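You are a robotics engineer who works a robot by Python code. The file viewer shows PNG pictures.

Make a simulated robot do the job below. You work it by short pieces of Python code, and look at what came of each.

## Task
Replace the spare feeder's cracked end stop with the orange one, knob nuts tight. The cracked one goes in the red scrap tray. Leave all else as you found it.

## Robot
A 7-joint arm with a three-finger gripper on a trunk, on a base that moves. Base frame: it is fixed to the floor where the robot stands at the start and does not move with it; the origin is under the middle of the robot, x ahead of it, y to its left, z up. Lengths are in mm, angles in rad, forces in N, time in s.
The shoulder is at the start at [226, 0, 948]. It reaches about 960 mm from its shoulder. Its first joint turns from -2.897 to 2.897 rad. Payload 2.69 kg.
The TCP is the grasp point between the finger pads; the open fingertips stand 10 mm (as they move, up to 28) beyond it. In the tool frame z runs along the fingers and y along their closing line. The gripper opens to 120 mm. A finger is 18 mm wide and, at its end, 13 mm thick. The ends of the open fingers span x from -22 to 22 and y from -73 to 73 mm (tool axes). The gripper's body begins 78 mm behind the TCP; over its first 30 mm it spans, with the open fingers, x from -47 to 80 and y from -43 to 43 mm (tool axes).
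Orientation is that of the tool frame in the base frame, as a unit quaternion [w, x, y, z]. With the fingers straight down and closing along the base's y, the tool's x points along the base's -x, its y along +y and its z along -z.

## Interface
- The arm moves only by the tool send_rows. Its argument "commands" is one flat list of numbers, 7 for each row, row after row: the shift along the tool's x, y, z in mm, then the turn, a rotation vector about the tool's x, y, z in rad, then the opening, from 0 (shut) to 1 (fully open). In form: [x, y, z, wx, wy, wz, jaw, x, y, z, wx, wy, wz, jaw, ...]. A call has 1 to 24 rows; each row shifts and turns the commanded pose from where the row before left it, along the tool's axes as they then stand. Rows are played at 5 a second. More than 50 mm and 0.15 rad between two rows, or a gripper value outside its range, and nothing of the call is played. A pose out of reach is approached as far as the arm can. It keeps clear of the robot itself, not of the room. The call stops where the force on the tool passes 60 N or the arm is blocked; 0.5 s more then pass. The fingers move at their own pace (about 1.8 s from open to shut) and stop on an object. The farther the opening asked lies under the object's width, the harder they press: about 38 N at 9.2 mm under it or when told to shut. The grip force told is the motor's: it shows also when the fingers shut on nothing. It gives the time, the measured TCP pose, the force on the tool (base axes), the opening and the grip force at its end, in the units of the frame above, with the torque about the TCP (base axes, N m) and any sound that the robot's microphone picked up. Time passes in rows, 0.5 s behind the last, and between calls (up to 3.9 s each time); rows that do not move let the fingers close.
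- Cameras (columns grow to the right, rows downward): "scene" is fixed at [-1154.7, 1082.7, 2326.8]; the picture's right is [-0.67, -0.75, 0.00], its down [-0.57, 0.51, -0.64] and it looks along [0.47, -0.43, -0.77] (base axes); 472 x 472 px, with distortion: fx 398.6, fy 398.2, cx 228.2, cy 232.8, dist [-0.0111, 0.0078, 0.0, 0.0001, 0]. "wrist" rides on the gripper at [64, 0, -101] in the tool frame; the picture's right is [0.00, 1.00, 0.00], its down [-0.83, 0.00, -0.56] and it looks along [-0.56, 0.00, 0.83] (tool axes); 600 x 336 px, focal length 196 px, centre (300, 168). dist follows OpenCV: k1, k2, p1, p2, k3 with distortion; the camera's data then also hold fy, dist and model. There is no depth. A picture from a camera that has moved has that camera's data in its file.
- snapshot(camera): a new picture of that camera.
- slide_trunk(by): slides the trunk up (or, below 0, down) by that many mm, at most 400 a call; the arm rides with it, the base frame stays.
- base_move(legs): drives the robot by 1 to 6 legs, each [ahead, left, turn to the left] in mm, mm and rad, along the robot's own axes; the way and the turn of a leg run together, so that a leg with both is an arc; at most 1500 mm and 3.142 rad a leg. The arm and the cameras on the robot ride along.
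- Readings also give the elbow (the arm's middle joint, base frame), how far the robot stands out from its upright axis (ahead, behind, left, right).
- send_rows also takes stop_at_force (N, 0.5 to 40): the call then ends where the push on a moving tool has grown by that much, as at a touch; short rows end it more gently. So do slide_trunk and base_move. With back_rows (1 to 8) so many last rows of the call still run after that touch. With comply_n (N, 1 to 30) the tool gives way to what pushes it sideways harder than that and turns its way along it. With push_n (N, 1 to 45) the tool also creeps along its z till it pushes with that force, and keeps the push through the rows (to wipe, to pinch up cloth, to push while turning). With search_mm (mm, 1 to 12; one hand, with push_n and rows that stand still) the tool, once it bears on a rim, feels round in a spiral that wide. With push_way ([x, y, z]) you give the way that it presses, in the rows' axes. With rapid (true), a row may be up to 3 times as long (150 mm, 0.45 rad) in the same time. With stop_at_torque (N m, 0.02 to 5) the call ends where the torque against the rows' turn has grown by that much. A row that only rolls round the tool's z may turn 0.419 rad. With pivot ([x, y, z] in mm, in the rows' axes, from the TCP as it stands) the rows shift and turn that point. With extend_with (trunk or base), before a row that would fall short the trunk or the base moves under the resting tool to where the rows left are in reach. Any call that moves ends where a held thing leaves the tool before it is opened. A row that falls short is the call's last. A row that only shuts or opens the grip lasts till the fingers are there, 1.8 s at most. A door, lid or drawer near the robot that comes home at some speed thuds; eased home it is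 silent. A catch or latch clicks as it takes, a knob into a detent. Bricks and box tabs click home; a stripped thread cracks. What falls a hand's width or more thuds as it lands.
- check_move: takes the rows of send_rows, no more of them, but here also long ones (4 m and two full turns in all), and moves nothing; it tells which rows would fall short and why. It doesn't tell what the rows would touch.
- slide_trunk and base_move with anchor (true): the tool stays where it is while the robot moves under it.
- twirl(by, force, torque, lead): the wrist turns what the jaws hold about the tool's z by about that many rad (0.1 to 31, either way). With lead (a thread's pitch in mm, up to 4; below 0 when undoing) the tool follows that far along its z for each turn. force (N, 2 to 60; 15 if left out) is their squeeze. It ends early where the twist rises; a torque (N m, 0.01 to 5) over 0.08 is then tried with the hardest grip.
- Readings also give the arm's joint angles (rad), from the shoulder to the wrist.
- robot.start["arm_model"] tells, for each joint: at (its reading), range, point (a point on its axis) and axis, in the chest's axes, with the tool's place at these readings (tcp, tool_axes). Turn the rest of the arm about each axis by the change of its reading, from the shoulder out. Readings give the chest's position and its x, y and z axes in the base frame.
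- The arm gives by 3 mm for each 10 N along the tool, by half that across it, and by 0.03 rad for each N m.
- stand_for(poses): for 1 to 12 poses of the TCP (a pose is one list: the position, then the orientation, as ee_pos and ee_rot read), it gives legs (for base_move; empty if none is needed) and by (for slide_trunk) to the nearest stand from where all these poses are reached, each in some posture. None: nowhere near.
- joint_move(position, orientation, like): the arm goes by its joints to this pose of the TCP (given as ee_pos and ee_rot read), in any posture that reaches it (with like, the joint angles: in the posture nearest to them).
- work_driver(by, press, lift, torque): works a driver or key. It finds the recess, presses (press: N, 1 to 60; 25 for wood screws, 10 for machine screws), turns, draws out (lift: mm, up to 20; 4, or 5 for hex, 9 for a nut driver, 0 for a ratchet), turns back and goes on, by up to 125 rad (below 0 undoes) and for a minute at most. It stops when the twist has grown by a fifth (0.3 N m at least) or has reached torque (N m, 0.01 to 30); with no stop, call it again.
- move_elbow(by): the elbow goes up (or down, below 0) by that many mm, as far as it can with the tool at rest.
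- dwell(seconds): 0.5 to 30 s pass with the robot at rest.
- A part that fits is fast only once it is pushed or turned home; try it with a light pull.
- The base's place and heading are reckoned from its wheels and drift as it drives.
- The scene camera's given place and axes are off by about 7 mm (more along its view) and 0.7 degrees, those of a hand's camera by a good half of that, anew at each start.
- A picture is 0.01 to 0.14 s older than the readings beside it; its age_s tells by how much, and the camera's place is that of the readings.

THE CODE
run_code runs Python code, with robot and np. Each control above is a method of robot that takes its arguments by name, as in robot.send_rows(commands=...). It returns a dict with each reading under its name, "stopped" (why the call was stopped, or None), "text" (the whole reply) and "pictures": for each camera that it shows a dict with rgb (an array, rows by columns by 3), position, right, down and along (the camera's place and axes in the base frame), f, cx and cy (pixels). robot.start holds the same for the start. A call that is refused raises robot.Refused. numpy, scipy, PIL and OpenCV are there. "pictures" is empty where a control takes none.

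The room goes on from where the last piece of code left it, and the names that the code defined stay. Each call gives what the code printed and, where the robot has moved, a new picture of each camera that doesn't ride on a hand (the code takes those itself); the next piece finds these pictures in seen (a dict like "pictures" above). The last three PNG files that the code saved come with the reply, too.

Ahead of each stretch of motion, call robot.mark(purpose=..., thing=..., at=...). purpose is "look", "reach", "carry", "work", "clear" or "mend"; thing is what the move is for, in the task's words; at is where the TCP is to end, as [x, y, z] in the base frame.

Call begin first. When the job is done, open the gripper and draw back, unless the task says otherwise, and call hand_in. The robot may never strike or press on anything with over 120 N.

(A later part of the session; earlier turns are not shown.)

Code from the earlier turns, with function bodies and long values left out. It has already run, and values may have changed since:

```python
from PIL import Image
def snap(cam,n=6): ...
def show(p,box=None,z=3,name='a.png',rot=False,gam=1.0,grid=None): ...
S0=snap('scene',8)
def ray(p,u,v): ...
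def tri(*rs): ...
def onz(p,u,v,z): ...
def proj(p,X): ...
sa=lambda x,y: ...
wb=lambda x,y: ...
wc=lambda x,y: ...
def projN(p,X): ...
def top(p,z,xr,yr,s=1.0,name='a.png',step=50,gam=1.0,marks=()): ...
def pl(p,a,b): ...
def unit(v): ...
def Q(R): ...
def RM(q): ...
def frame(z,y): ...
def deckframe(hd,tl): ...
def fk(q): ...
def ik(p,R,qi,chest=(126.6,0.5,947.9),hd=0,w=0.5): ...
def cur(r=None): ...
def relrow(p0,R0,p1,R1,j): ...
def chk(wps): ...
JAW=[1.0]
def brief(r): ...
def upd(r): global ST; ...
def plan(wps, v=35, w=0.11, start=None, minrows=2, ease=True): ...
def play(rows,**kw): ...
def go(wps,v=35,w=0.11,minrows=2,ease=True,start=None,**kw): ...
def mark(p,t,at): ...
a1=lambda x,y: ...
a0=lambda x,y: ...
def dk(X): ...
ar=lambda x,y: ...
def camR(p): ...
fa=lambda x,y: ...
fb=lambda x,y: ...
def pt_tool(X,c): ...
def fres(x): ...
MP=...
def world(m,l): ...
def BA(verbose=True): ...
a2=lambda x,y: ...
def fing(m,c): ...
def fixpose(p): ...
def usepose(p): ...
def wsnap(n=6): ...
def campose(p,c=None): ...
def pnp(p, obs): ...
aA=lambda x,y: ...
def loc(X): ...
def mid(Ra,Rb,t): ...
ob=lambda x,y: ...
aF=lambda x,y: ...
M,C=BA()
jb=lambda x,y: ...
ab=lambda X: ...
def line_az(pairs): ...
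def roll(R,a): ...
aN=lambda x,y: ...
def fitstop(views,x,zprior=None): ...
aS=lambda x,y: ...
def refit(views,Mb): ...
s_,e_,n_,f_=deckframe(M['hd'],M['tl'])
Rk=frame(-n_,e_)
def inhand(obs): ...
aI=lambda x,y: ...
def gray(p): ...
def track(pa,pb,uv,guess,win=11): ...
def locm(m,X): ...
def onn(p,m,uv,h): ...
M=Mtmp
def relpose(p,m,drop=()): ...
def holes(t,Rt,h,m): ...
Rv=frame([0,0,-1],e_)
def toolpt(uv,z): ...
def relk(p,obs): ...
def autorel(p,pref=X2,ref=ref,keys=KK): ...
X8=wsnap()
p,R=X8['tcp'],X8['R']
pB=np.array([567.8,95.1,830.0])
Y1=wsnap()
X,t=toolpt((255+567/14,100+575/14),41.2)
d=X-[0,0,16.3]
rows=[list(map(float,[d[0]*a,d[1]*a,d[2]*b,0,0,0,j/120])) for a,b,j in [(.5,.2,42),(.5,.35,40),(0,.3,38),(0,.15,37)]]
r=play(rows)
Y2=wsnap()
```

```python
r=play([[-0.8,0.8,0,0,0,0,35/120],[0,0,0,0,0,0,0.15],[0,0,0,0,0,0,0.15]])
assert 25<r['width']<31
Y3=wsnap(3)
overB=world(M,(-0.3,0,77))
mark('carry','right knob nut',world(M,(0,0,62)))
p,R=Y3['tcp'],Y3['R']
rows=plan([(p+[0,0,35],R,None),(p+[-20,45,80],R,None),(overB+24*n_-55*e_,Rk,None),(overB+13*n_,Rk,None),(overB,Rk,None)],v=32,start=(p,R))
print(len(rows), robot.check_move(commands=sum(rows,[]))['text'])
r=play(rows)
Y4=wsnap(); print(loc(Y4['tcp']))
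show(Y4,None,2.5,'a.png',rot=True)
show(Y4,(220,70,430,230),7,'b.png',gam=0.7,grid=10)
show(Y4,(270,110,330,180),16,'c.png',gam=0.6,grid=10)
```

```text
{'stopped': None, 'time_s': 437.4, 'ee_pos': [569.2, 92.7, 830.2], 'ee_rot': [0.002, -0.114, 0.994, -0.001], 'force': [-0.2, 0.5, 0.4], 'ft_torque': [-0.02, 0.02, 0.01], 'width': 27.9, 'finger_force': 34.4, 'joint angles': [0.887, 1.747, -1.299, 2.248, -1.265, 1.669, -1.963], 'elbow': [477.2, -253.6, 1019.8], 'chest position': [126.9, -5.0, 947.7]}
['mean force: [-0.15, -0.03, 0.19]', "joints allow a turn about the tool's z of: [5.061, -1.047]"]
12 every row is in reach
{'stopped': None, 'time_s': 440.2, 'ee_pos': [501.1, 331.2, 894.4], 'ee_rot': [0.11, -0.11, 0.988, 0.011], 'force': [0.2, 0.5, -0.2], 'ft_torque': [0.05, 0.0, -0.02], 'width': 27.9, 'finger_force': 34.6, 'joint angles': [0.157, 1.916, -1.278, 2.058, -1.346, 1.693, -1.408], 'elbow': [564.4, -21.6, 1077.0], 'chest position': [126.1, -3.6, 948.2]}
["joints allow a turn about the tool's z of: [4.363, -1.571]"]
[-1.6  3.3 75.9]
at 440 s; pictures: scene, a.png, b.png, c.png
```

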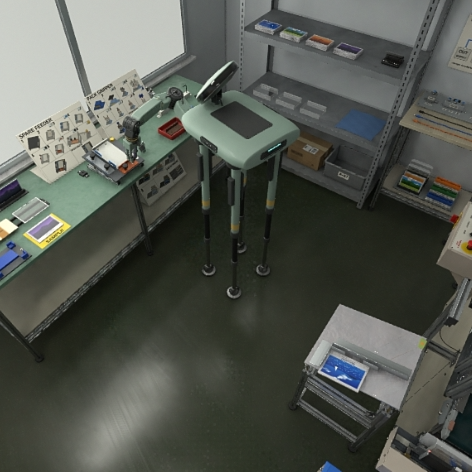

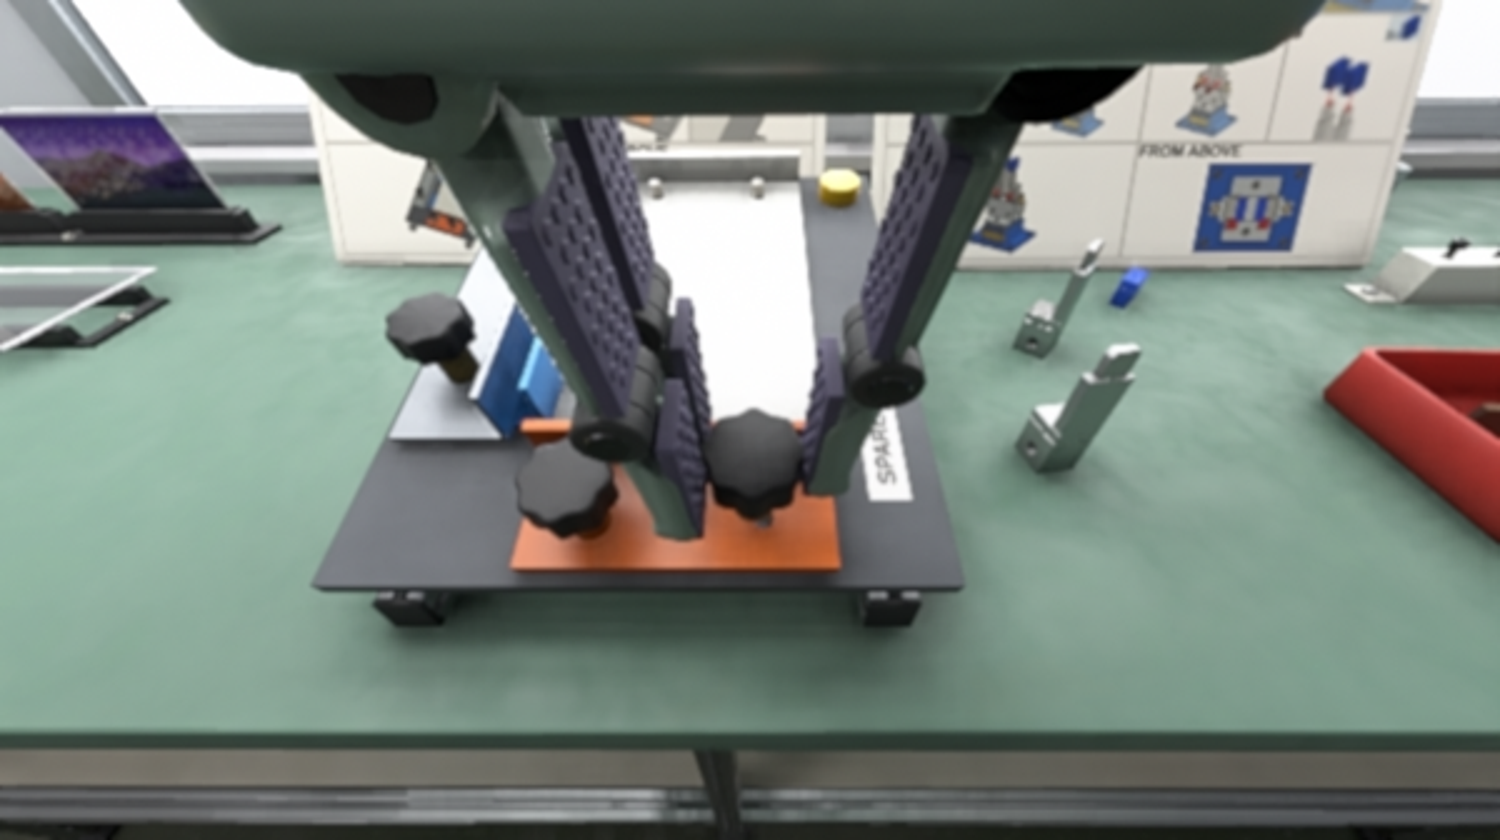

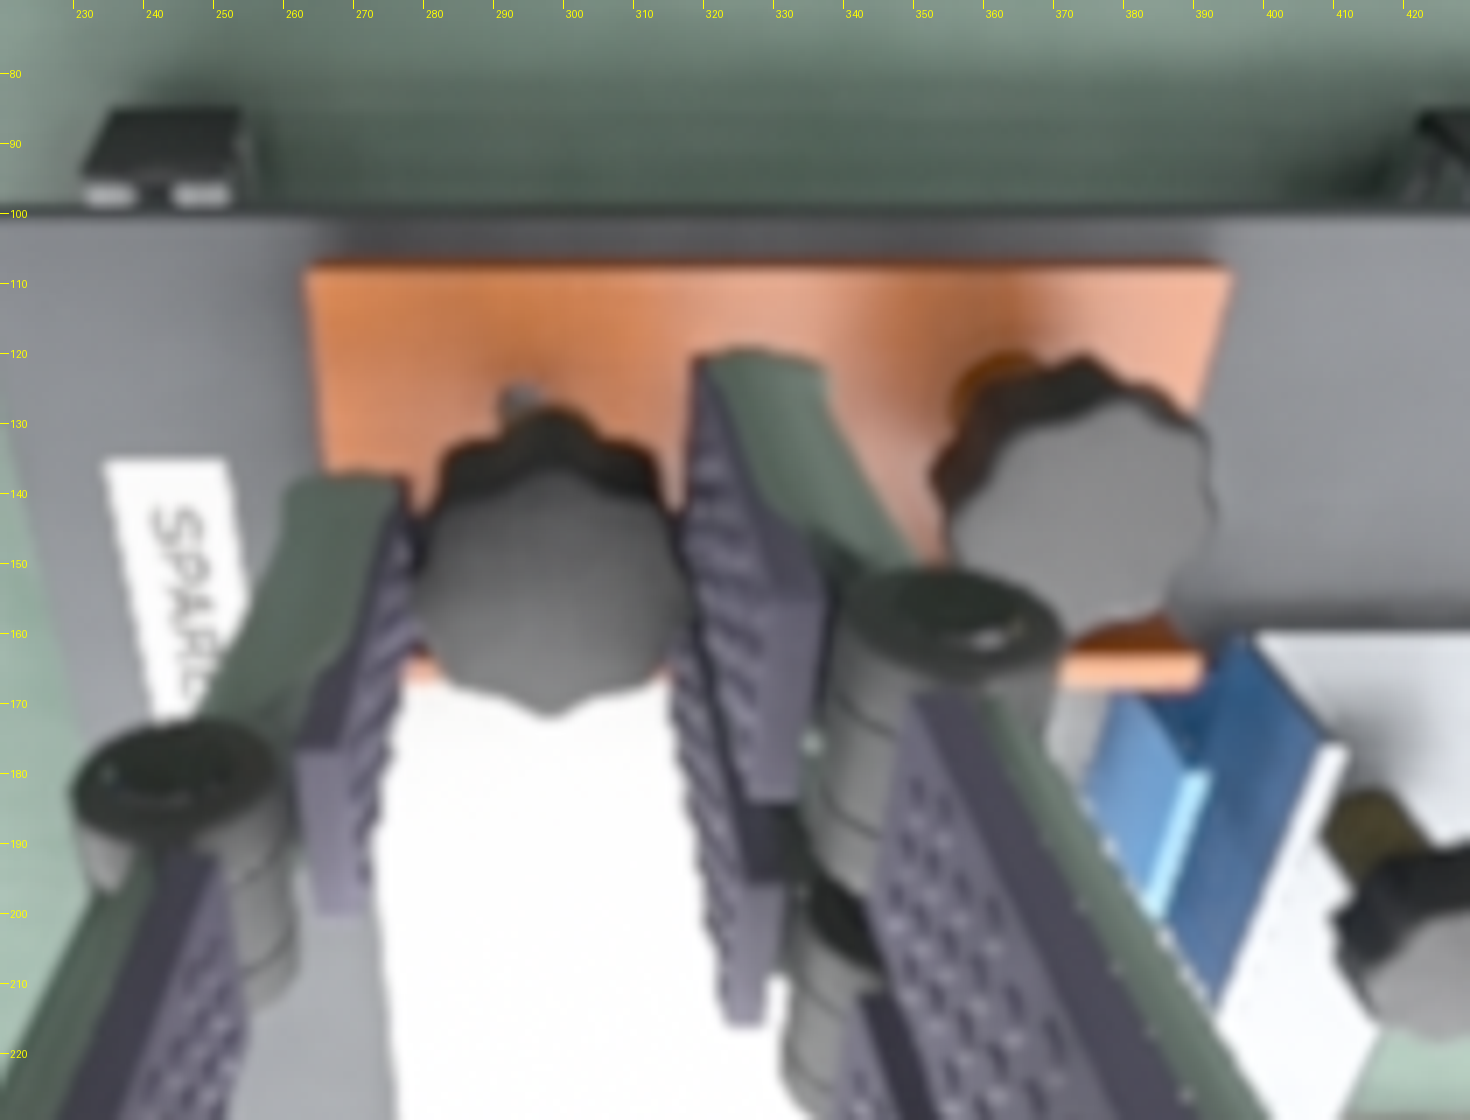

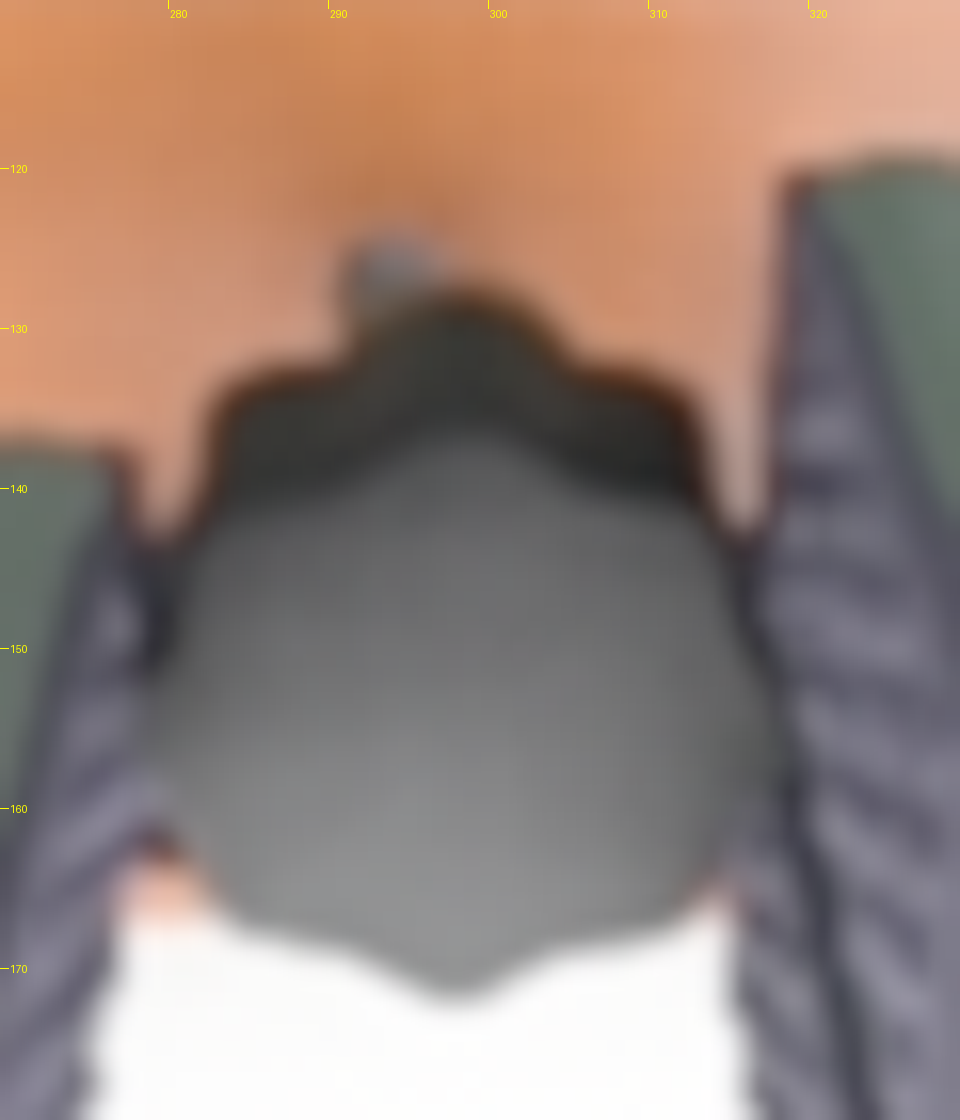

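```python
oY=[(k,a2(*v)) for k,v in [('l1',(102,459)),('l2',(227,459)),('hB',(522,403))]]+[(k,ar(*v)) for k,v in [('dFR',(964,585)),('dFL',(311,585)),('sc1',(757,185)),('sc2',(655,186))]]
q=relk(Y4,oY)
for k in ('sB','hB'): print(k,q['R'].T@(world(M,MP[k](M))-q['tcp']))
for h in (38.3,40.3,42.3,44.3): print(h,(pt_tool(q['R'].T@(world(M,(0,M['sp'],h))-q['tcp']),C)-[220,70])*7)
print('flange',[onn(q,M,a2(*v),4.7) for v in [(304,266),(1235,268)]])
print('knob',toolpt(a2(549,600),17.0))
```

```text
pnp [ 0.3 -0.1 -0.6] [ 0.1 -0.2  0.2] [ 0.2 -0.1 -0.1 -0.1  0.8 -0.1 -0.1 -0.2 -0.5 -0.1 -0.3  0.4 -0.1  0.7]
tcp [-1.49, 3.05, 75.29] rot [0.34, -0.14, 0.35]
sB [-1.4 -2.7 56.4]
hB [-1.3 -2.6 70.6]
38.3 [1081.3  520. ]
40.3 [1087.1  528.3]
42.3 [1092.9  536.9]
44.3 [1098.9  545.7]
flange [array([-17.9, -27.6,   4.7]), array([-17.7,  88.3,   4.7])]
knob (array([ 0.1,  0.1, 17. ]), np.float64(135.61178431465305))
at 440 s; pictures: none, as the robot has not moved
```

```python
mark('work','right knob nut',world(M,(0,0,61)))
rows=[[-0.5,-2.2,0.8,-0.003,0,0,0.15],[-0.2,-0.9,0.8,0,0,0,0.15]]+[[0,0,1.0,0,0,0,0.15]]*5+[[0,0,1.5,0,0,0,0.15]]*9
r=play(rows,stop_at_force=5)
Y5=wsnap(); print(loc(Y5['tcp']))
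refY=dict(oY); KY=['l1','l2','dFR','dFL','sc1','sc2']
q=autorel(Y5,Y4,refY,KY)
if loc(q['tcp'])[2]>66:
    r=play([[0,0,0,0,0,0,0.15]]*3,push_n=8,search_mm=3)
    Y5=wsnap(); print(loc(Y5['tcp'])); q=autorel(Y5,Y4,refY,KY)
show(Y5,(220,70,430,230),7,'b.png',gam=0.7,grid=10)
```

```text
{'stopped': "stopped in row 16: the force on the tool changed by as much as was asked; the commanded pose now lies on the row's line, as far along as the tool got", 'time_s': 443.8, 'ee_pos': [506.2, 329.0, 882.6], 'ee_rot': [0.106, -0.111, 0.988, 0.013], 'force': [-2.9, 1.8, 0.0], 'ft_torque': [-0.03, -0.01, -0.04], 'width': 27.9, 'finger_force': 33.9, 'joint angles': [0.169, 1.897, -1.3, 2.072, -1.368, 1.674, -1.414], 'elbow': [566.7, -24.3, 1074.6], 'chest position': [126.1, -3.5, 948.1]}
["joints allow a turn about the tool's z of: [4.363, -1.571]", "stopped in row 16: the force on the tool changed by as much as was asked; the commanded pose now lies on the row's line, as far along as the tool got"]
[ 1.3  0.1 62.6]
pnp [-1.4 -0.7 -1.8] [-0.  -0.2  0.2] [ 0.3 -0.2  0.1 -0.3  0.1 -0.2 -0.3  0.1 -0.2  0.3  0.1  0.7]
tcp [-0.58, -0.33, 61.2] rot [0.08, -0.02, 0.31]
sA [-0.2 62.7 42.2]
sB [-0.6  0.4 42.3]
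at 444 s; pictures: scene, b.png
```

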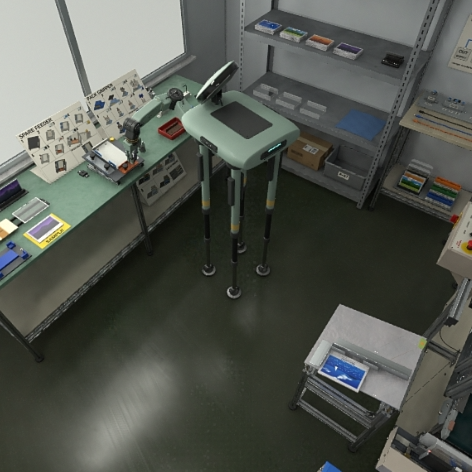

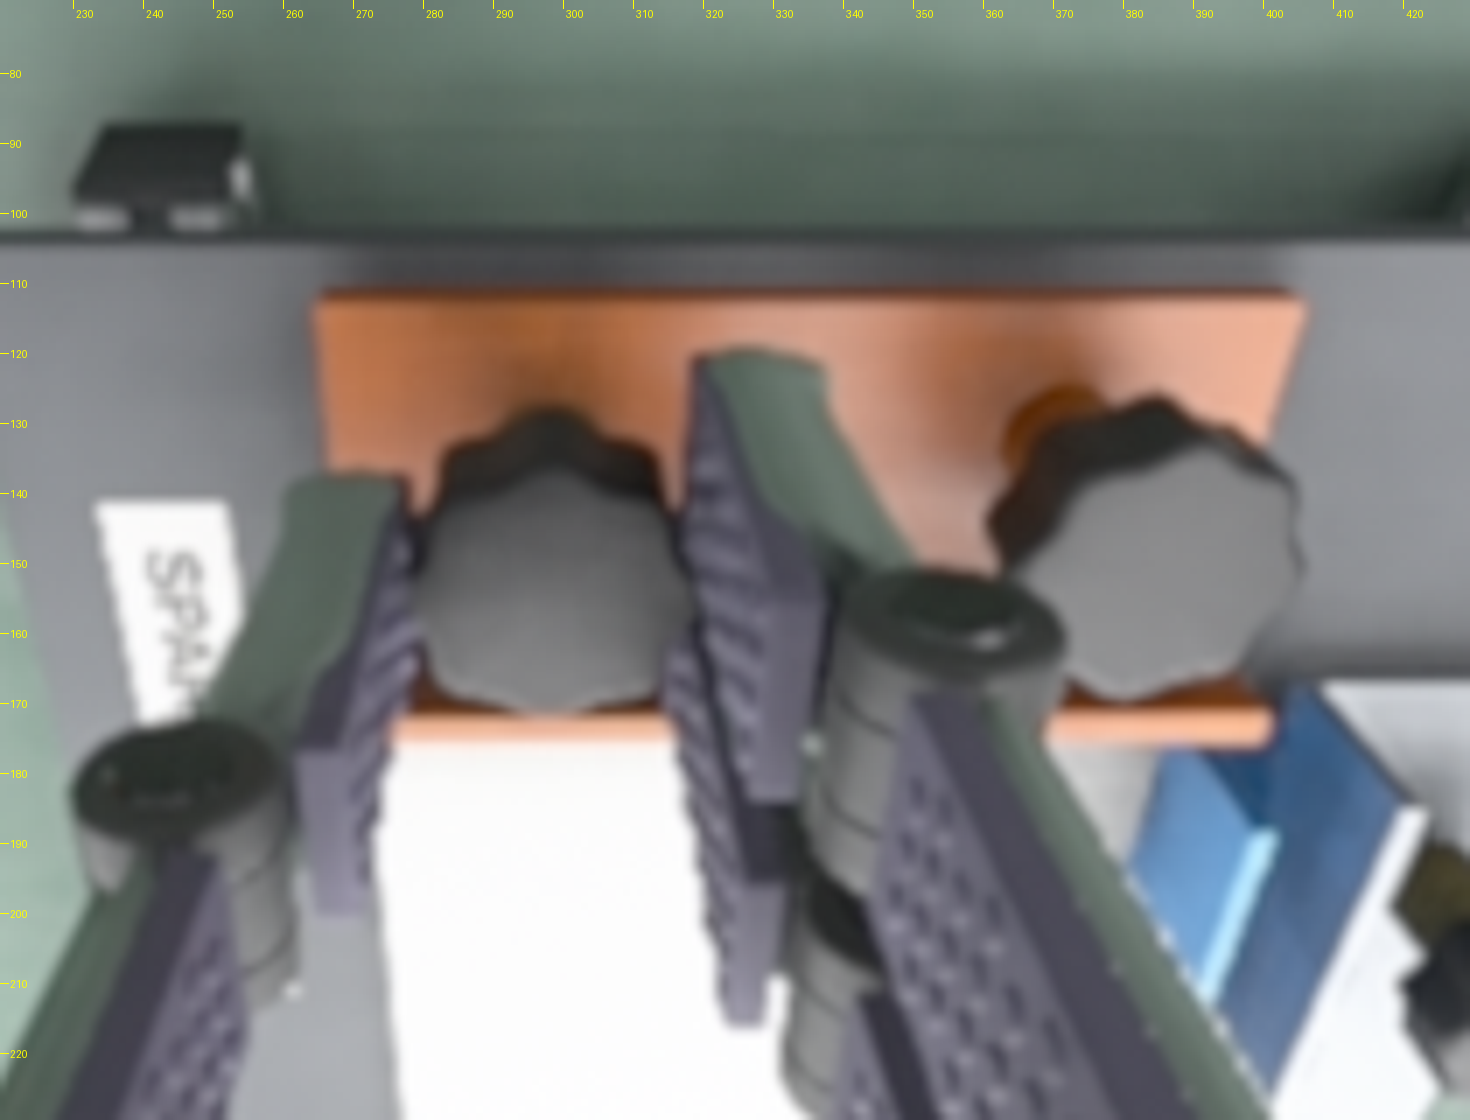

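```python
mark('work','right knob nut',world(M,(0,0,57)))
r=play([[0.35,0.35,0,0,0,0,0.15]]+[[0,0,0,0,0,0.262,0.15]]*14,push_n=4,stop_at_torque=0.35)
Y6=wsnap(3); print(loc(Y6['tcp'])); show(Y6,(220,70,430,230),5,'c.png',gam=0.7,grid=10)
if not r['stopped']:
    r=robot.twirl(by=31,force=20,torque=0.8,lead=1.0); upd(r); JAW[0]=r['width']/120
Y7=wsnap(); print(loc(Y7['tcp']))
show(Y7,None,2.5,'a.png',rot=True)
show(Y7,(220,70,430,230),7,'b.png',gam=0.7,grid=10)
```

```text
{'stopped': None, 'time_s': 447.3, 'ee_pos': [506.5, 330.3, 880.7], 'ee_rot': [-0.038, 0.983, -0.15, 0.099], 'force': [-6.5, 1.5, 1.3], 'ft_torque': [-0.14, 0.19, 0.04], 'width': 27.9, 'finger_force': 34.4, 'joint angles': [0.23, 2.18, -1.447, 2.072, -1.194, 1.396, 2.169], 'elbow': [521.7, -37.7, 1156.9], 'chest position': [125.8, -3.5, 948.2]}
["joints allow a turn about the tool's z of: [0.698, -5.236]"]
[ 2.1  0.3 61.3]
{'stopped': None, 'time_s': 514.1, 'ee_pos': [506.0, 329.0, 880.2], 'ee_rot': [-0.056, 0.941, -0.322, 0.092], 'force': [-0.3, 0.0, 0.6], 'ft_torque': [0.0, -0.02, 0.03], 'width': 41.3, 'finger_force': 0.0, 'joint angles': [0.223, 2.162, -1.44, 2.07, -1.206, 1.415, 2.534], 'elbow': [523.3, -33.5, 1152.6], 'chest position': [126.2, -3.6, 947.8]}
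['mean force: [0.06, 0.06, 0.26]', 'fingers rolled: 19.199', 'strokes: 7']
[ 0.5 -0.1 60.8]
at 514 s; pictures: scene, c.png, a.png, b.png
```

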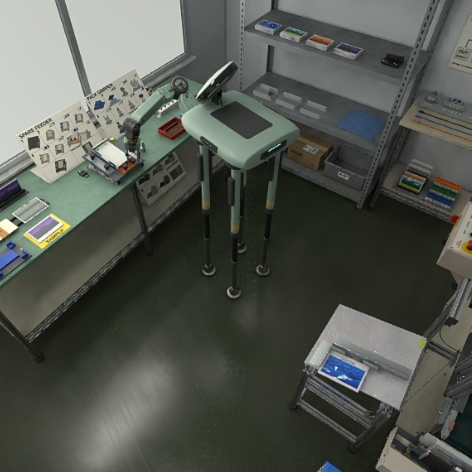

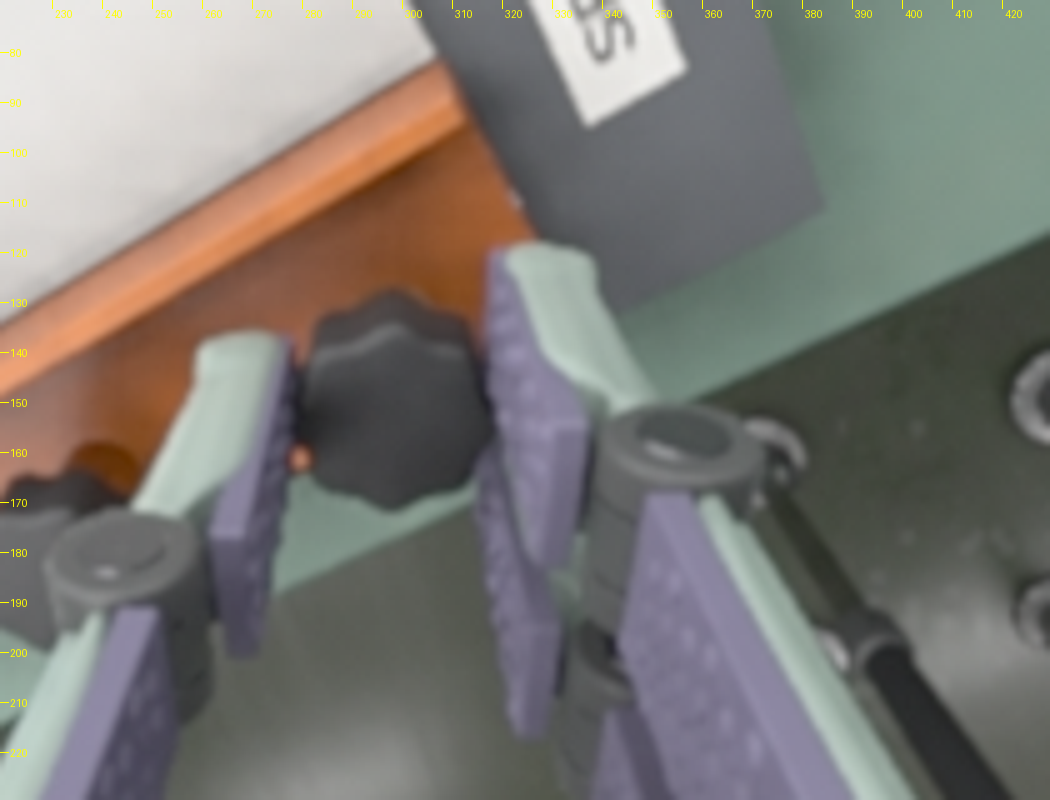

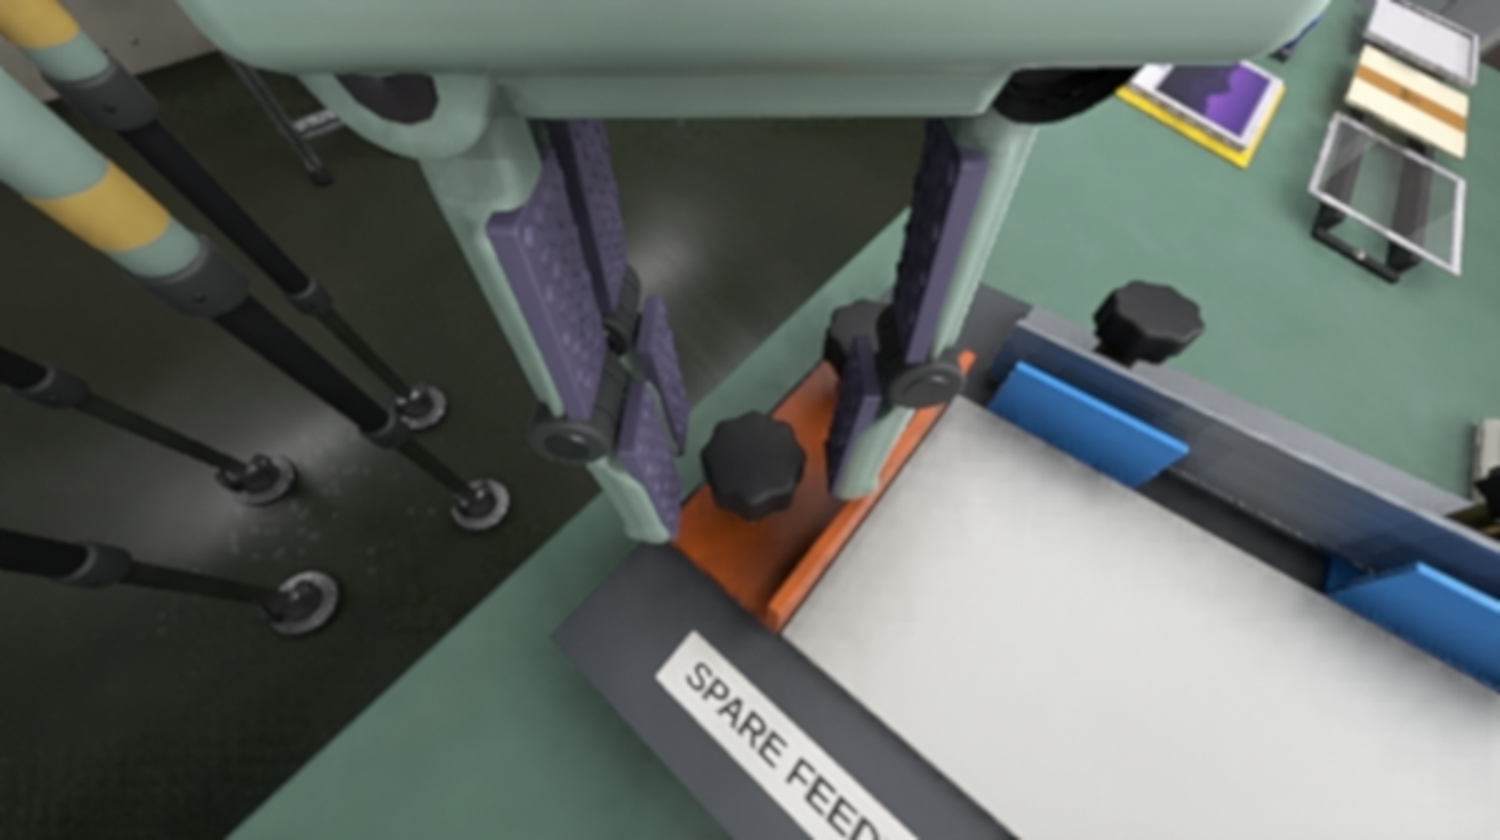

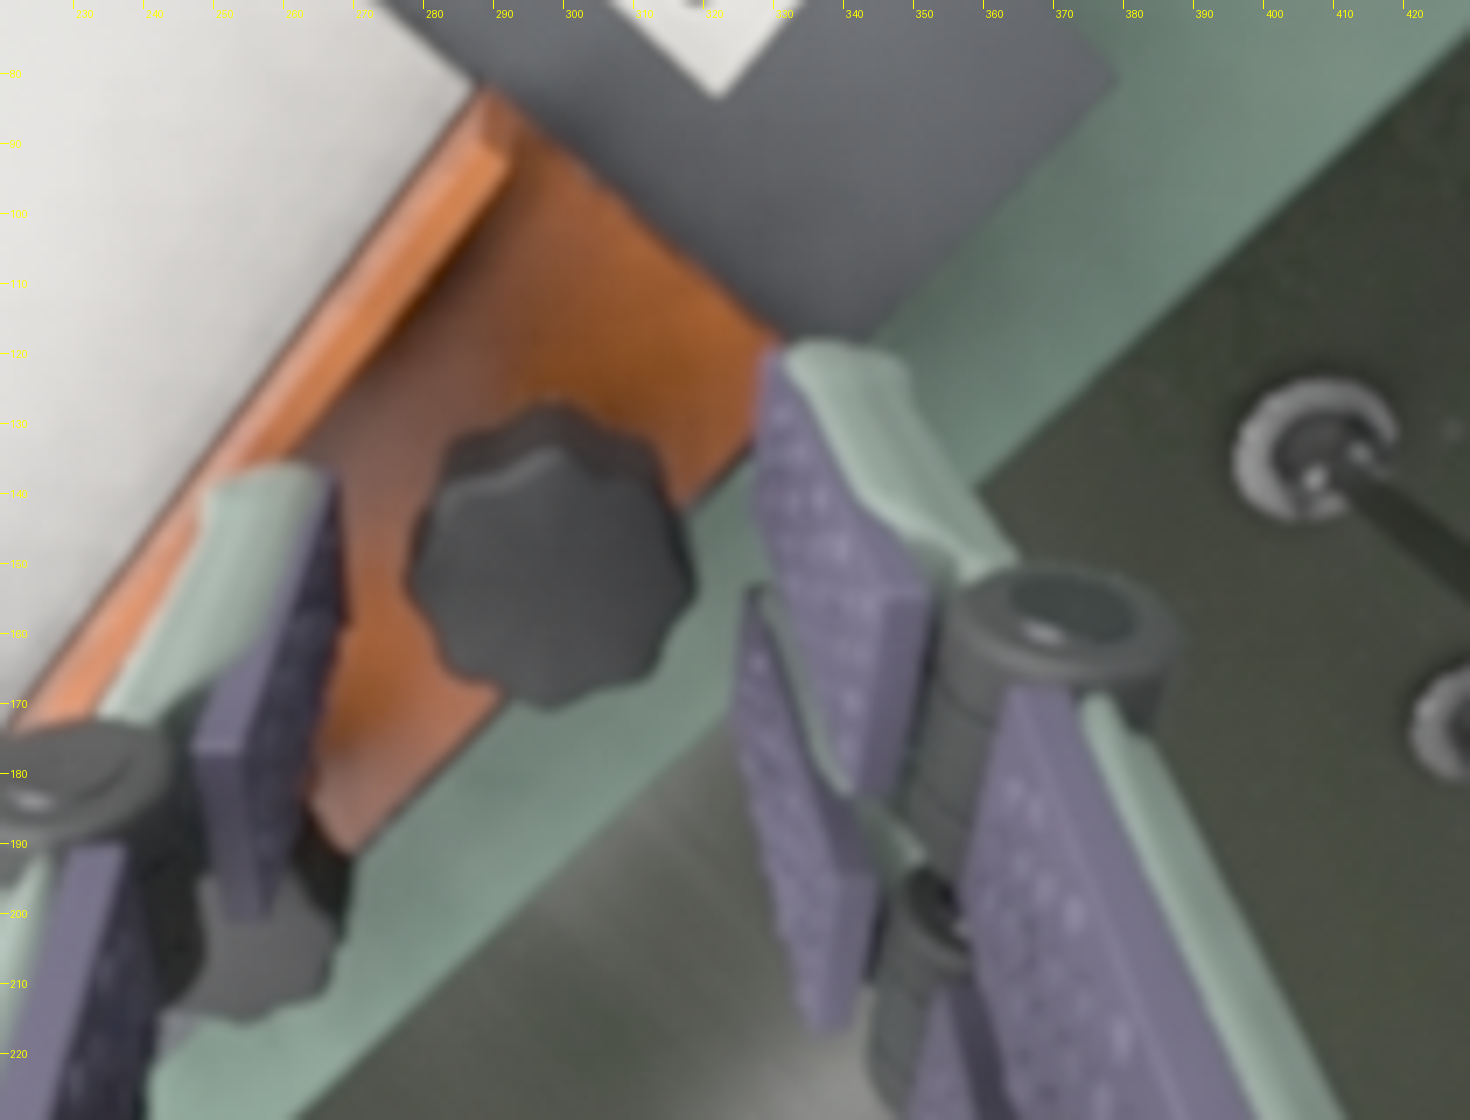

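```python
r=play([[0,0,2.8,0,0,0,37/120]])
r=robot.twirl(by=12.5,force=20,torque=0.8,lead=1.0); upd(r); JAW[0]=r['width']/120
Y8=wsnap(); print(loc(Y8['tcp']))
show(Y8,None,2.5,'a.png',rot=True)
show(Y8,(220,70,430,230),7,'b.png',gam=0.7,grid=10)
```

```text
{'stopped': None, 'time_s': 514.8, 'ee_pos': [506.6, 330.8, 876.5], 'ee_rot': [-0.056, 0.941, -0.322, 0.092], 'force': [-0.4, 0.4, 0.6], 'ft_torque': [-0.01, 0.03, 0.0], 'width': 37.3, 'finger_force': 0.0, 'joint angles': [0.216, 2.131, -1.433, 2.07, -1.232, 1.438, 2.546], 'elbow': [528.2, -33.2, 1143.0], 'chest position': [126.1, -3.7, 948.0]}
["joints allow a turn about the tool's z of: [0.349, -5.585]"]
{'stopped': 'the twist at the wrist rose to the torque asked for', 'time_s': 547.1, 'ee_pos': [504.6, 329.5, 878.0], 'ee_rot': [0.089, 0.431, 0.895, 0.068], 'force': [0.7, 0.6, 0.0], 'ft_torque': [0.01, 0.02, -0.02], 'width': 41.6, 'finger_force': 0.2, 'joint angles': [0.173, 1.93, -1.325, 2.079, -1.36, 1.641, -0.293], 'elbow': [561.4, -23.3, 1081.3], 'chest position': [126.2, -3.6, 948.0]}
['mean force: [-0.24, 0.31, -0.03]', 'fingers rolled: 3.194', 'strokes: 4', 'stopped: the twist at the wrist rose to the torque asked for']
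[ 0.   1.5 58.7]
at 547 s; pictures: scene, a.png, b.png
```

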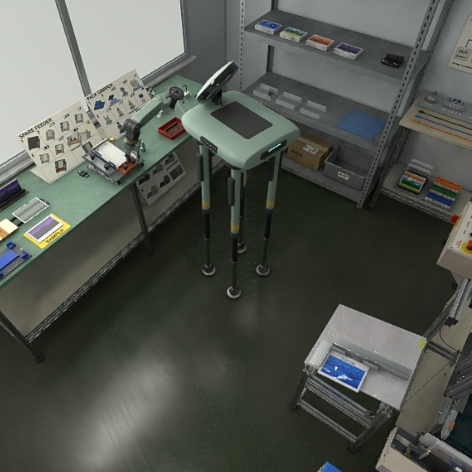

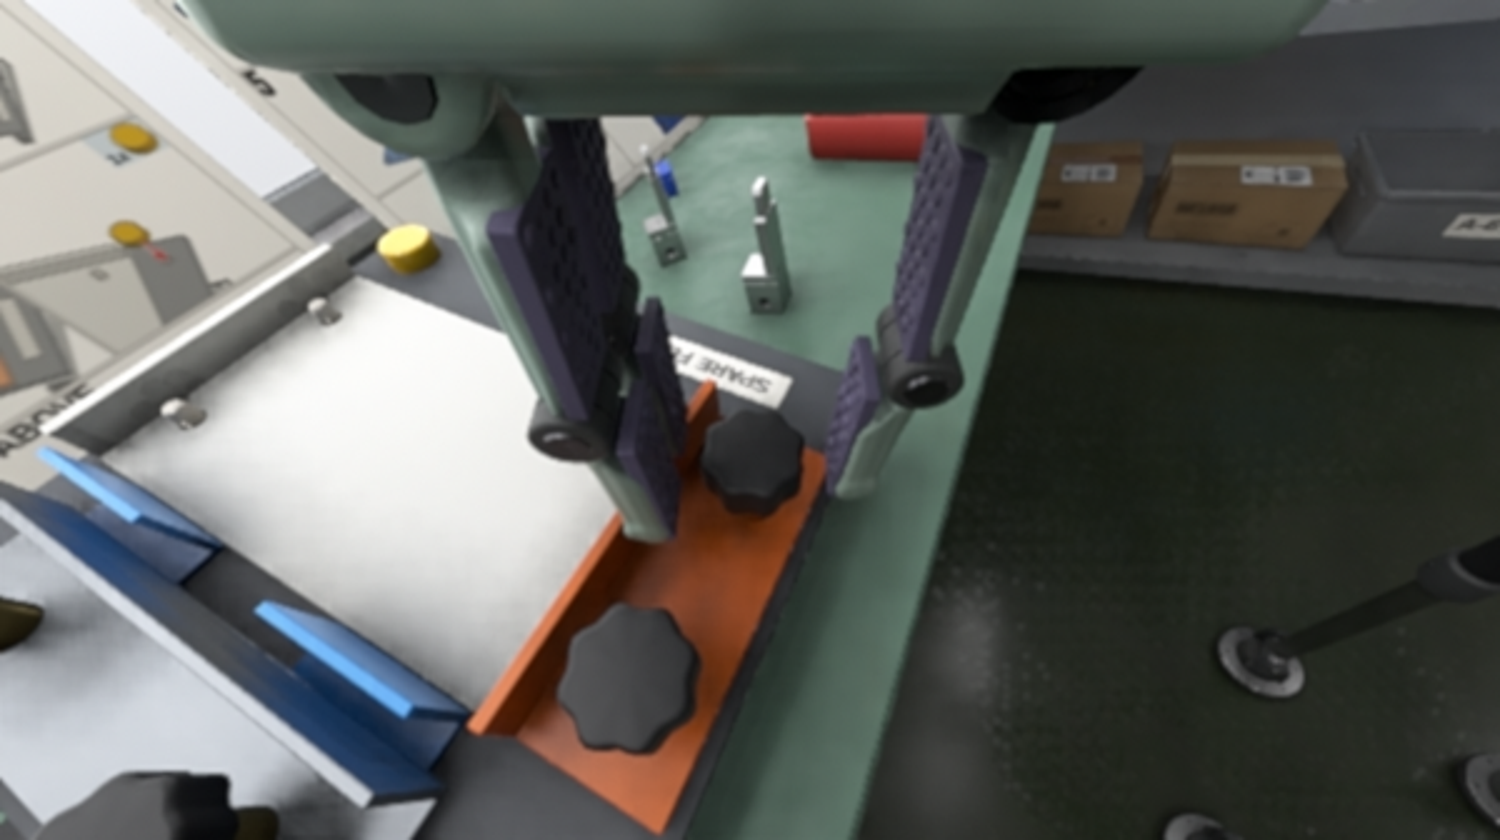

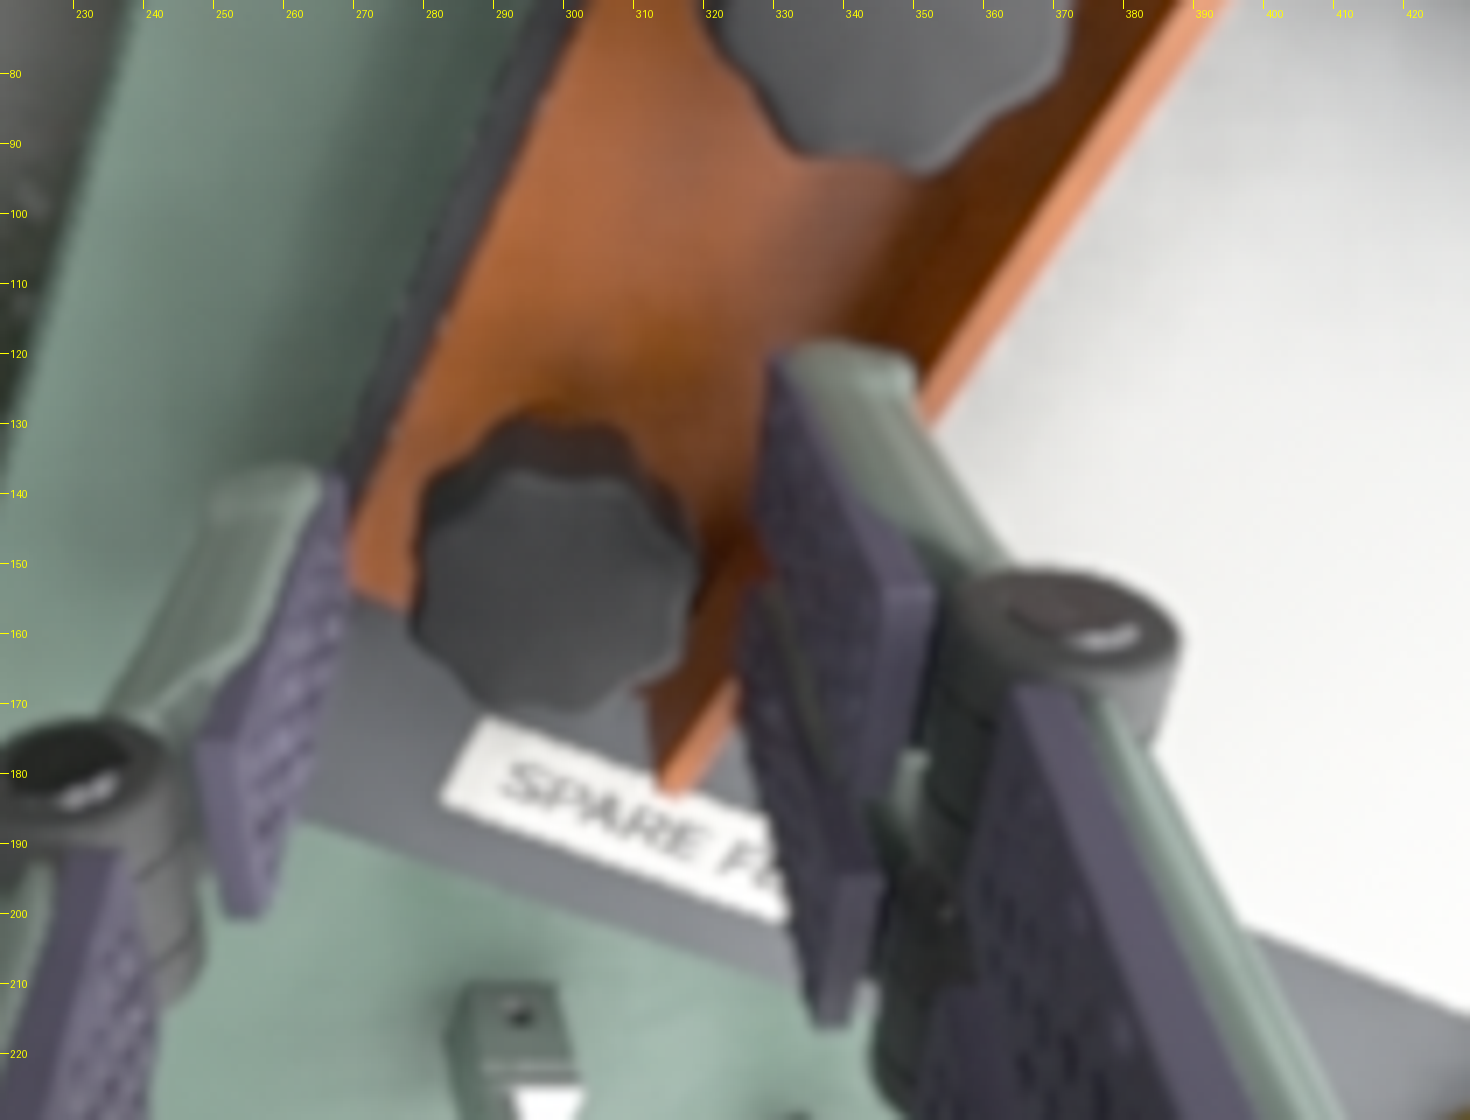

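```python
JAW[0]=42/120
p,R=Y8['tcp'],Y8['R']
fin=np.array([455,335,985.])
mark('clear','right knob nut',fin)
rows=plan([(p+26*n_,R,None),(p+62*n_,mid(R,Rk,.4),80),(fin,Rk,120)],v=26,w=0.135,start=(p,R))
r=play(rows)
Z1=wsnap(); S9=snap('scene',8)
show(Z1,None,2.5,'a.png',rot=True)
show(Z1,(230,60,400,200),8,'b.png',gam=0.7,grid=10)
A=Image.fromarray(np.clip(S0['rgb'],0,255).astype(np.uint8)).crop((0,60,220,280)).resize((770,770),Image.BICUBIC)
B=Image.fromarray(np.clip(S9['rgb'],0,255).astype(np.uint8)).crop((0,60,220,280)).resize((770,770),Image.BICUBIC)
im=Image.new('RGB',(1540,770)); im.paste(A,(0,0)); im.paste(B,(770,0)); im.save('c.png')
for k in ('kA','kB','flR','flL','dFR','l1'): print(k,(pt_tool(Z1['R'].T@(world(M,MP[k](M))-Z1['tcp']),C)-[230,60])*8)
```

```text
{'stopped': None, 'time_s': 549.6, 'ee_pos': [455.2, 333.8, 985.2], 'ee_rot': [0.107, -0.112, 0.988, 0.013], 'force': [-0.3, -0.1, 0.0], 'ft_torque': [0.0, -0.03, 0.0], 'width': 119.9, 'finger_force': 0.0, 'joint angles': [0.059, 1.967, -1.066, 1.972, -1.211, 1.89, -1.33], 'elbow': [553.2, 10.7, 1103.0], 'chest position': [126.2, -3.6, 948.0]}
["joints allow a turn about the tool's z of: [4.363, -1.571]"]
kA [848.  533.2]
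kB [453.7 532.3]
flR [307.2 350. ]
flL [978.7 352.7]
dFR [ 43.1 318.9]
l1 [140.8 499.9]
at 550 s; pictures: scene, a.png, b.png, c.png
```

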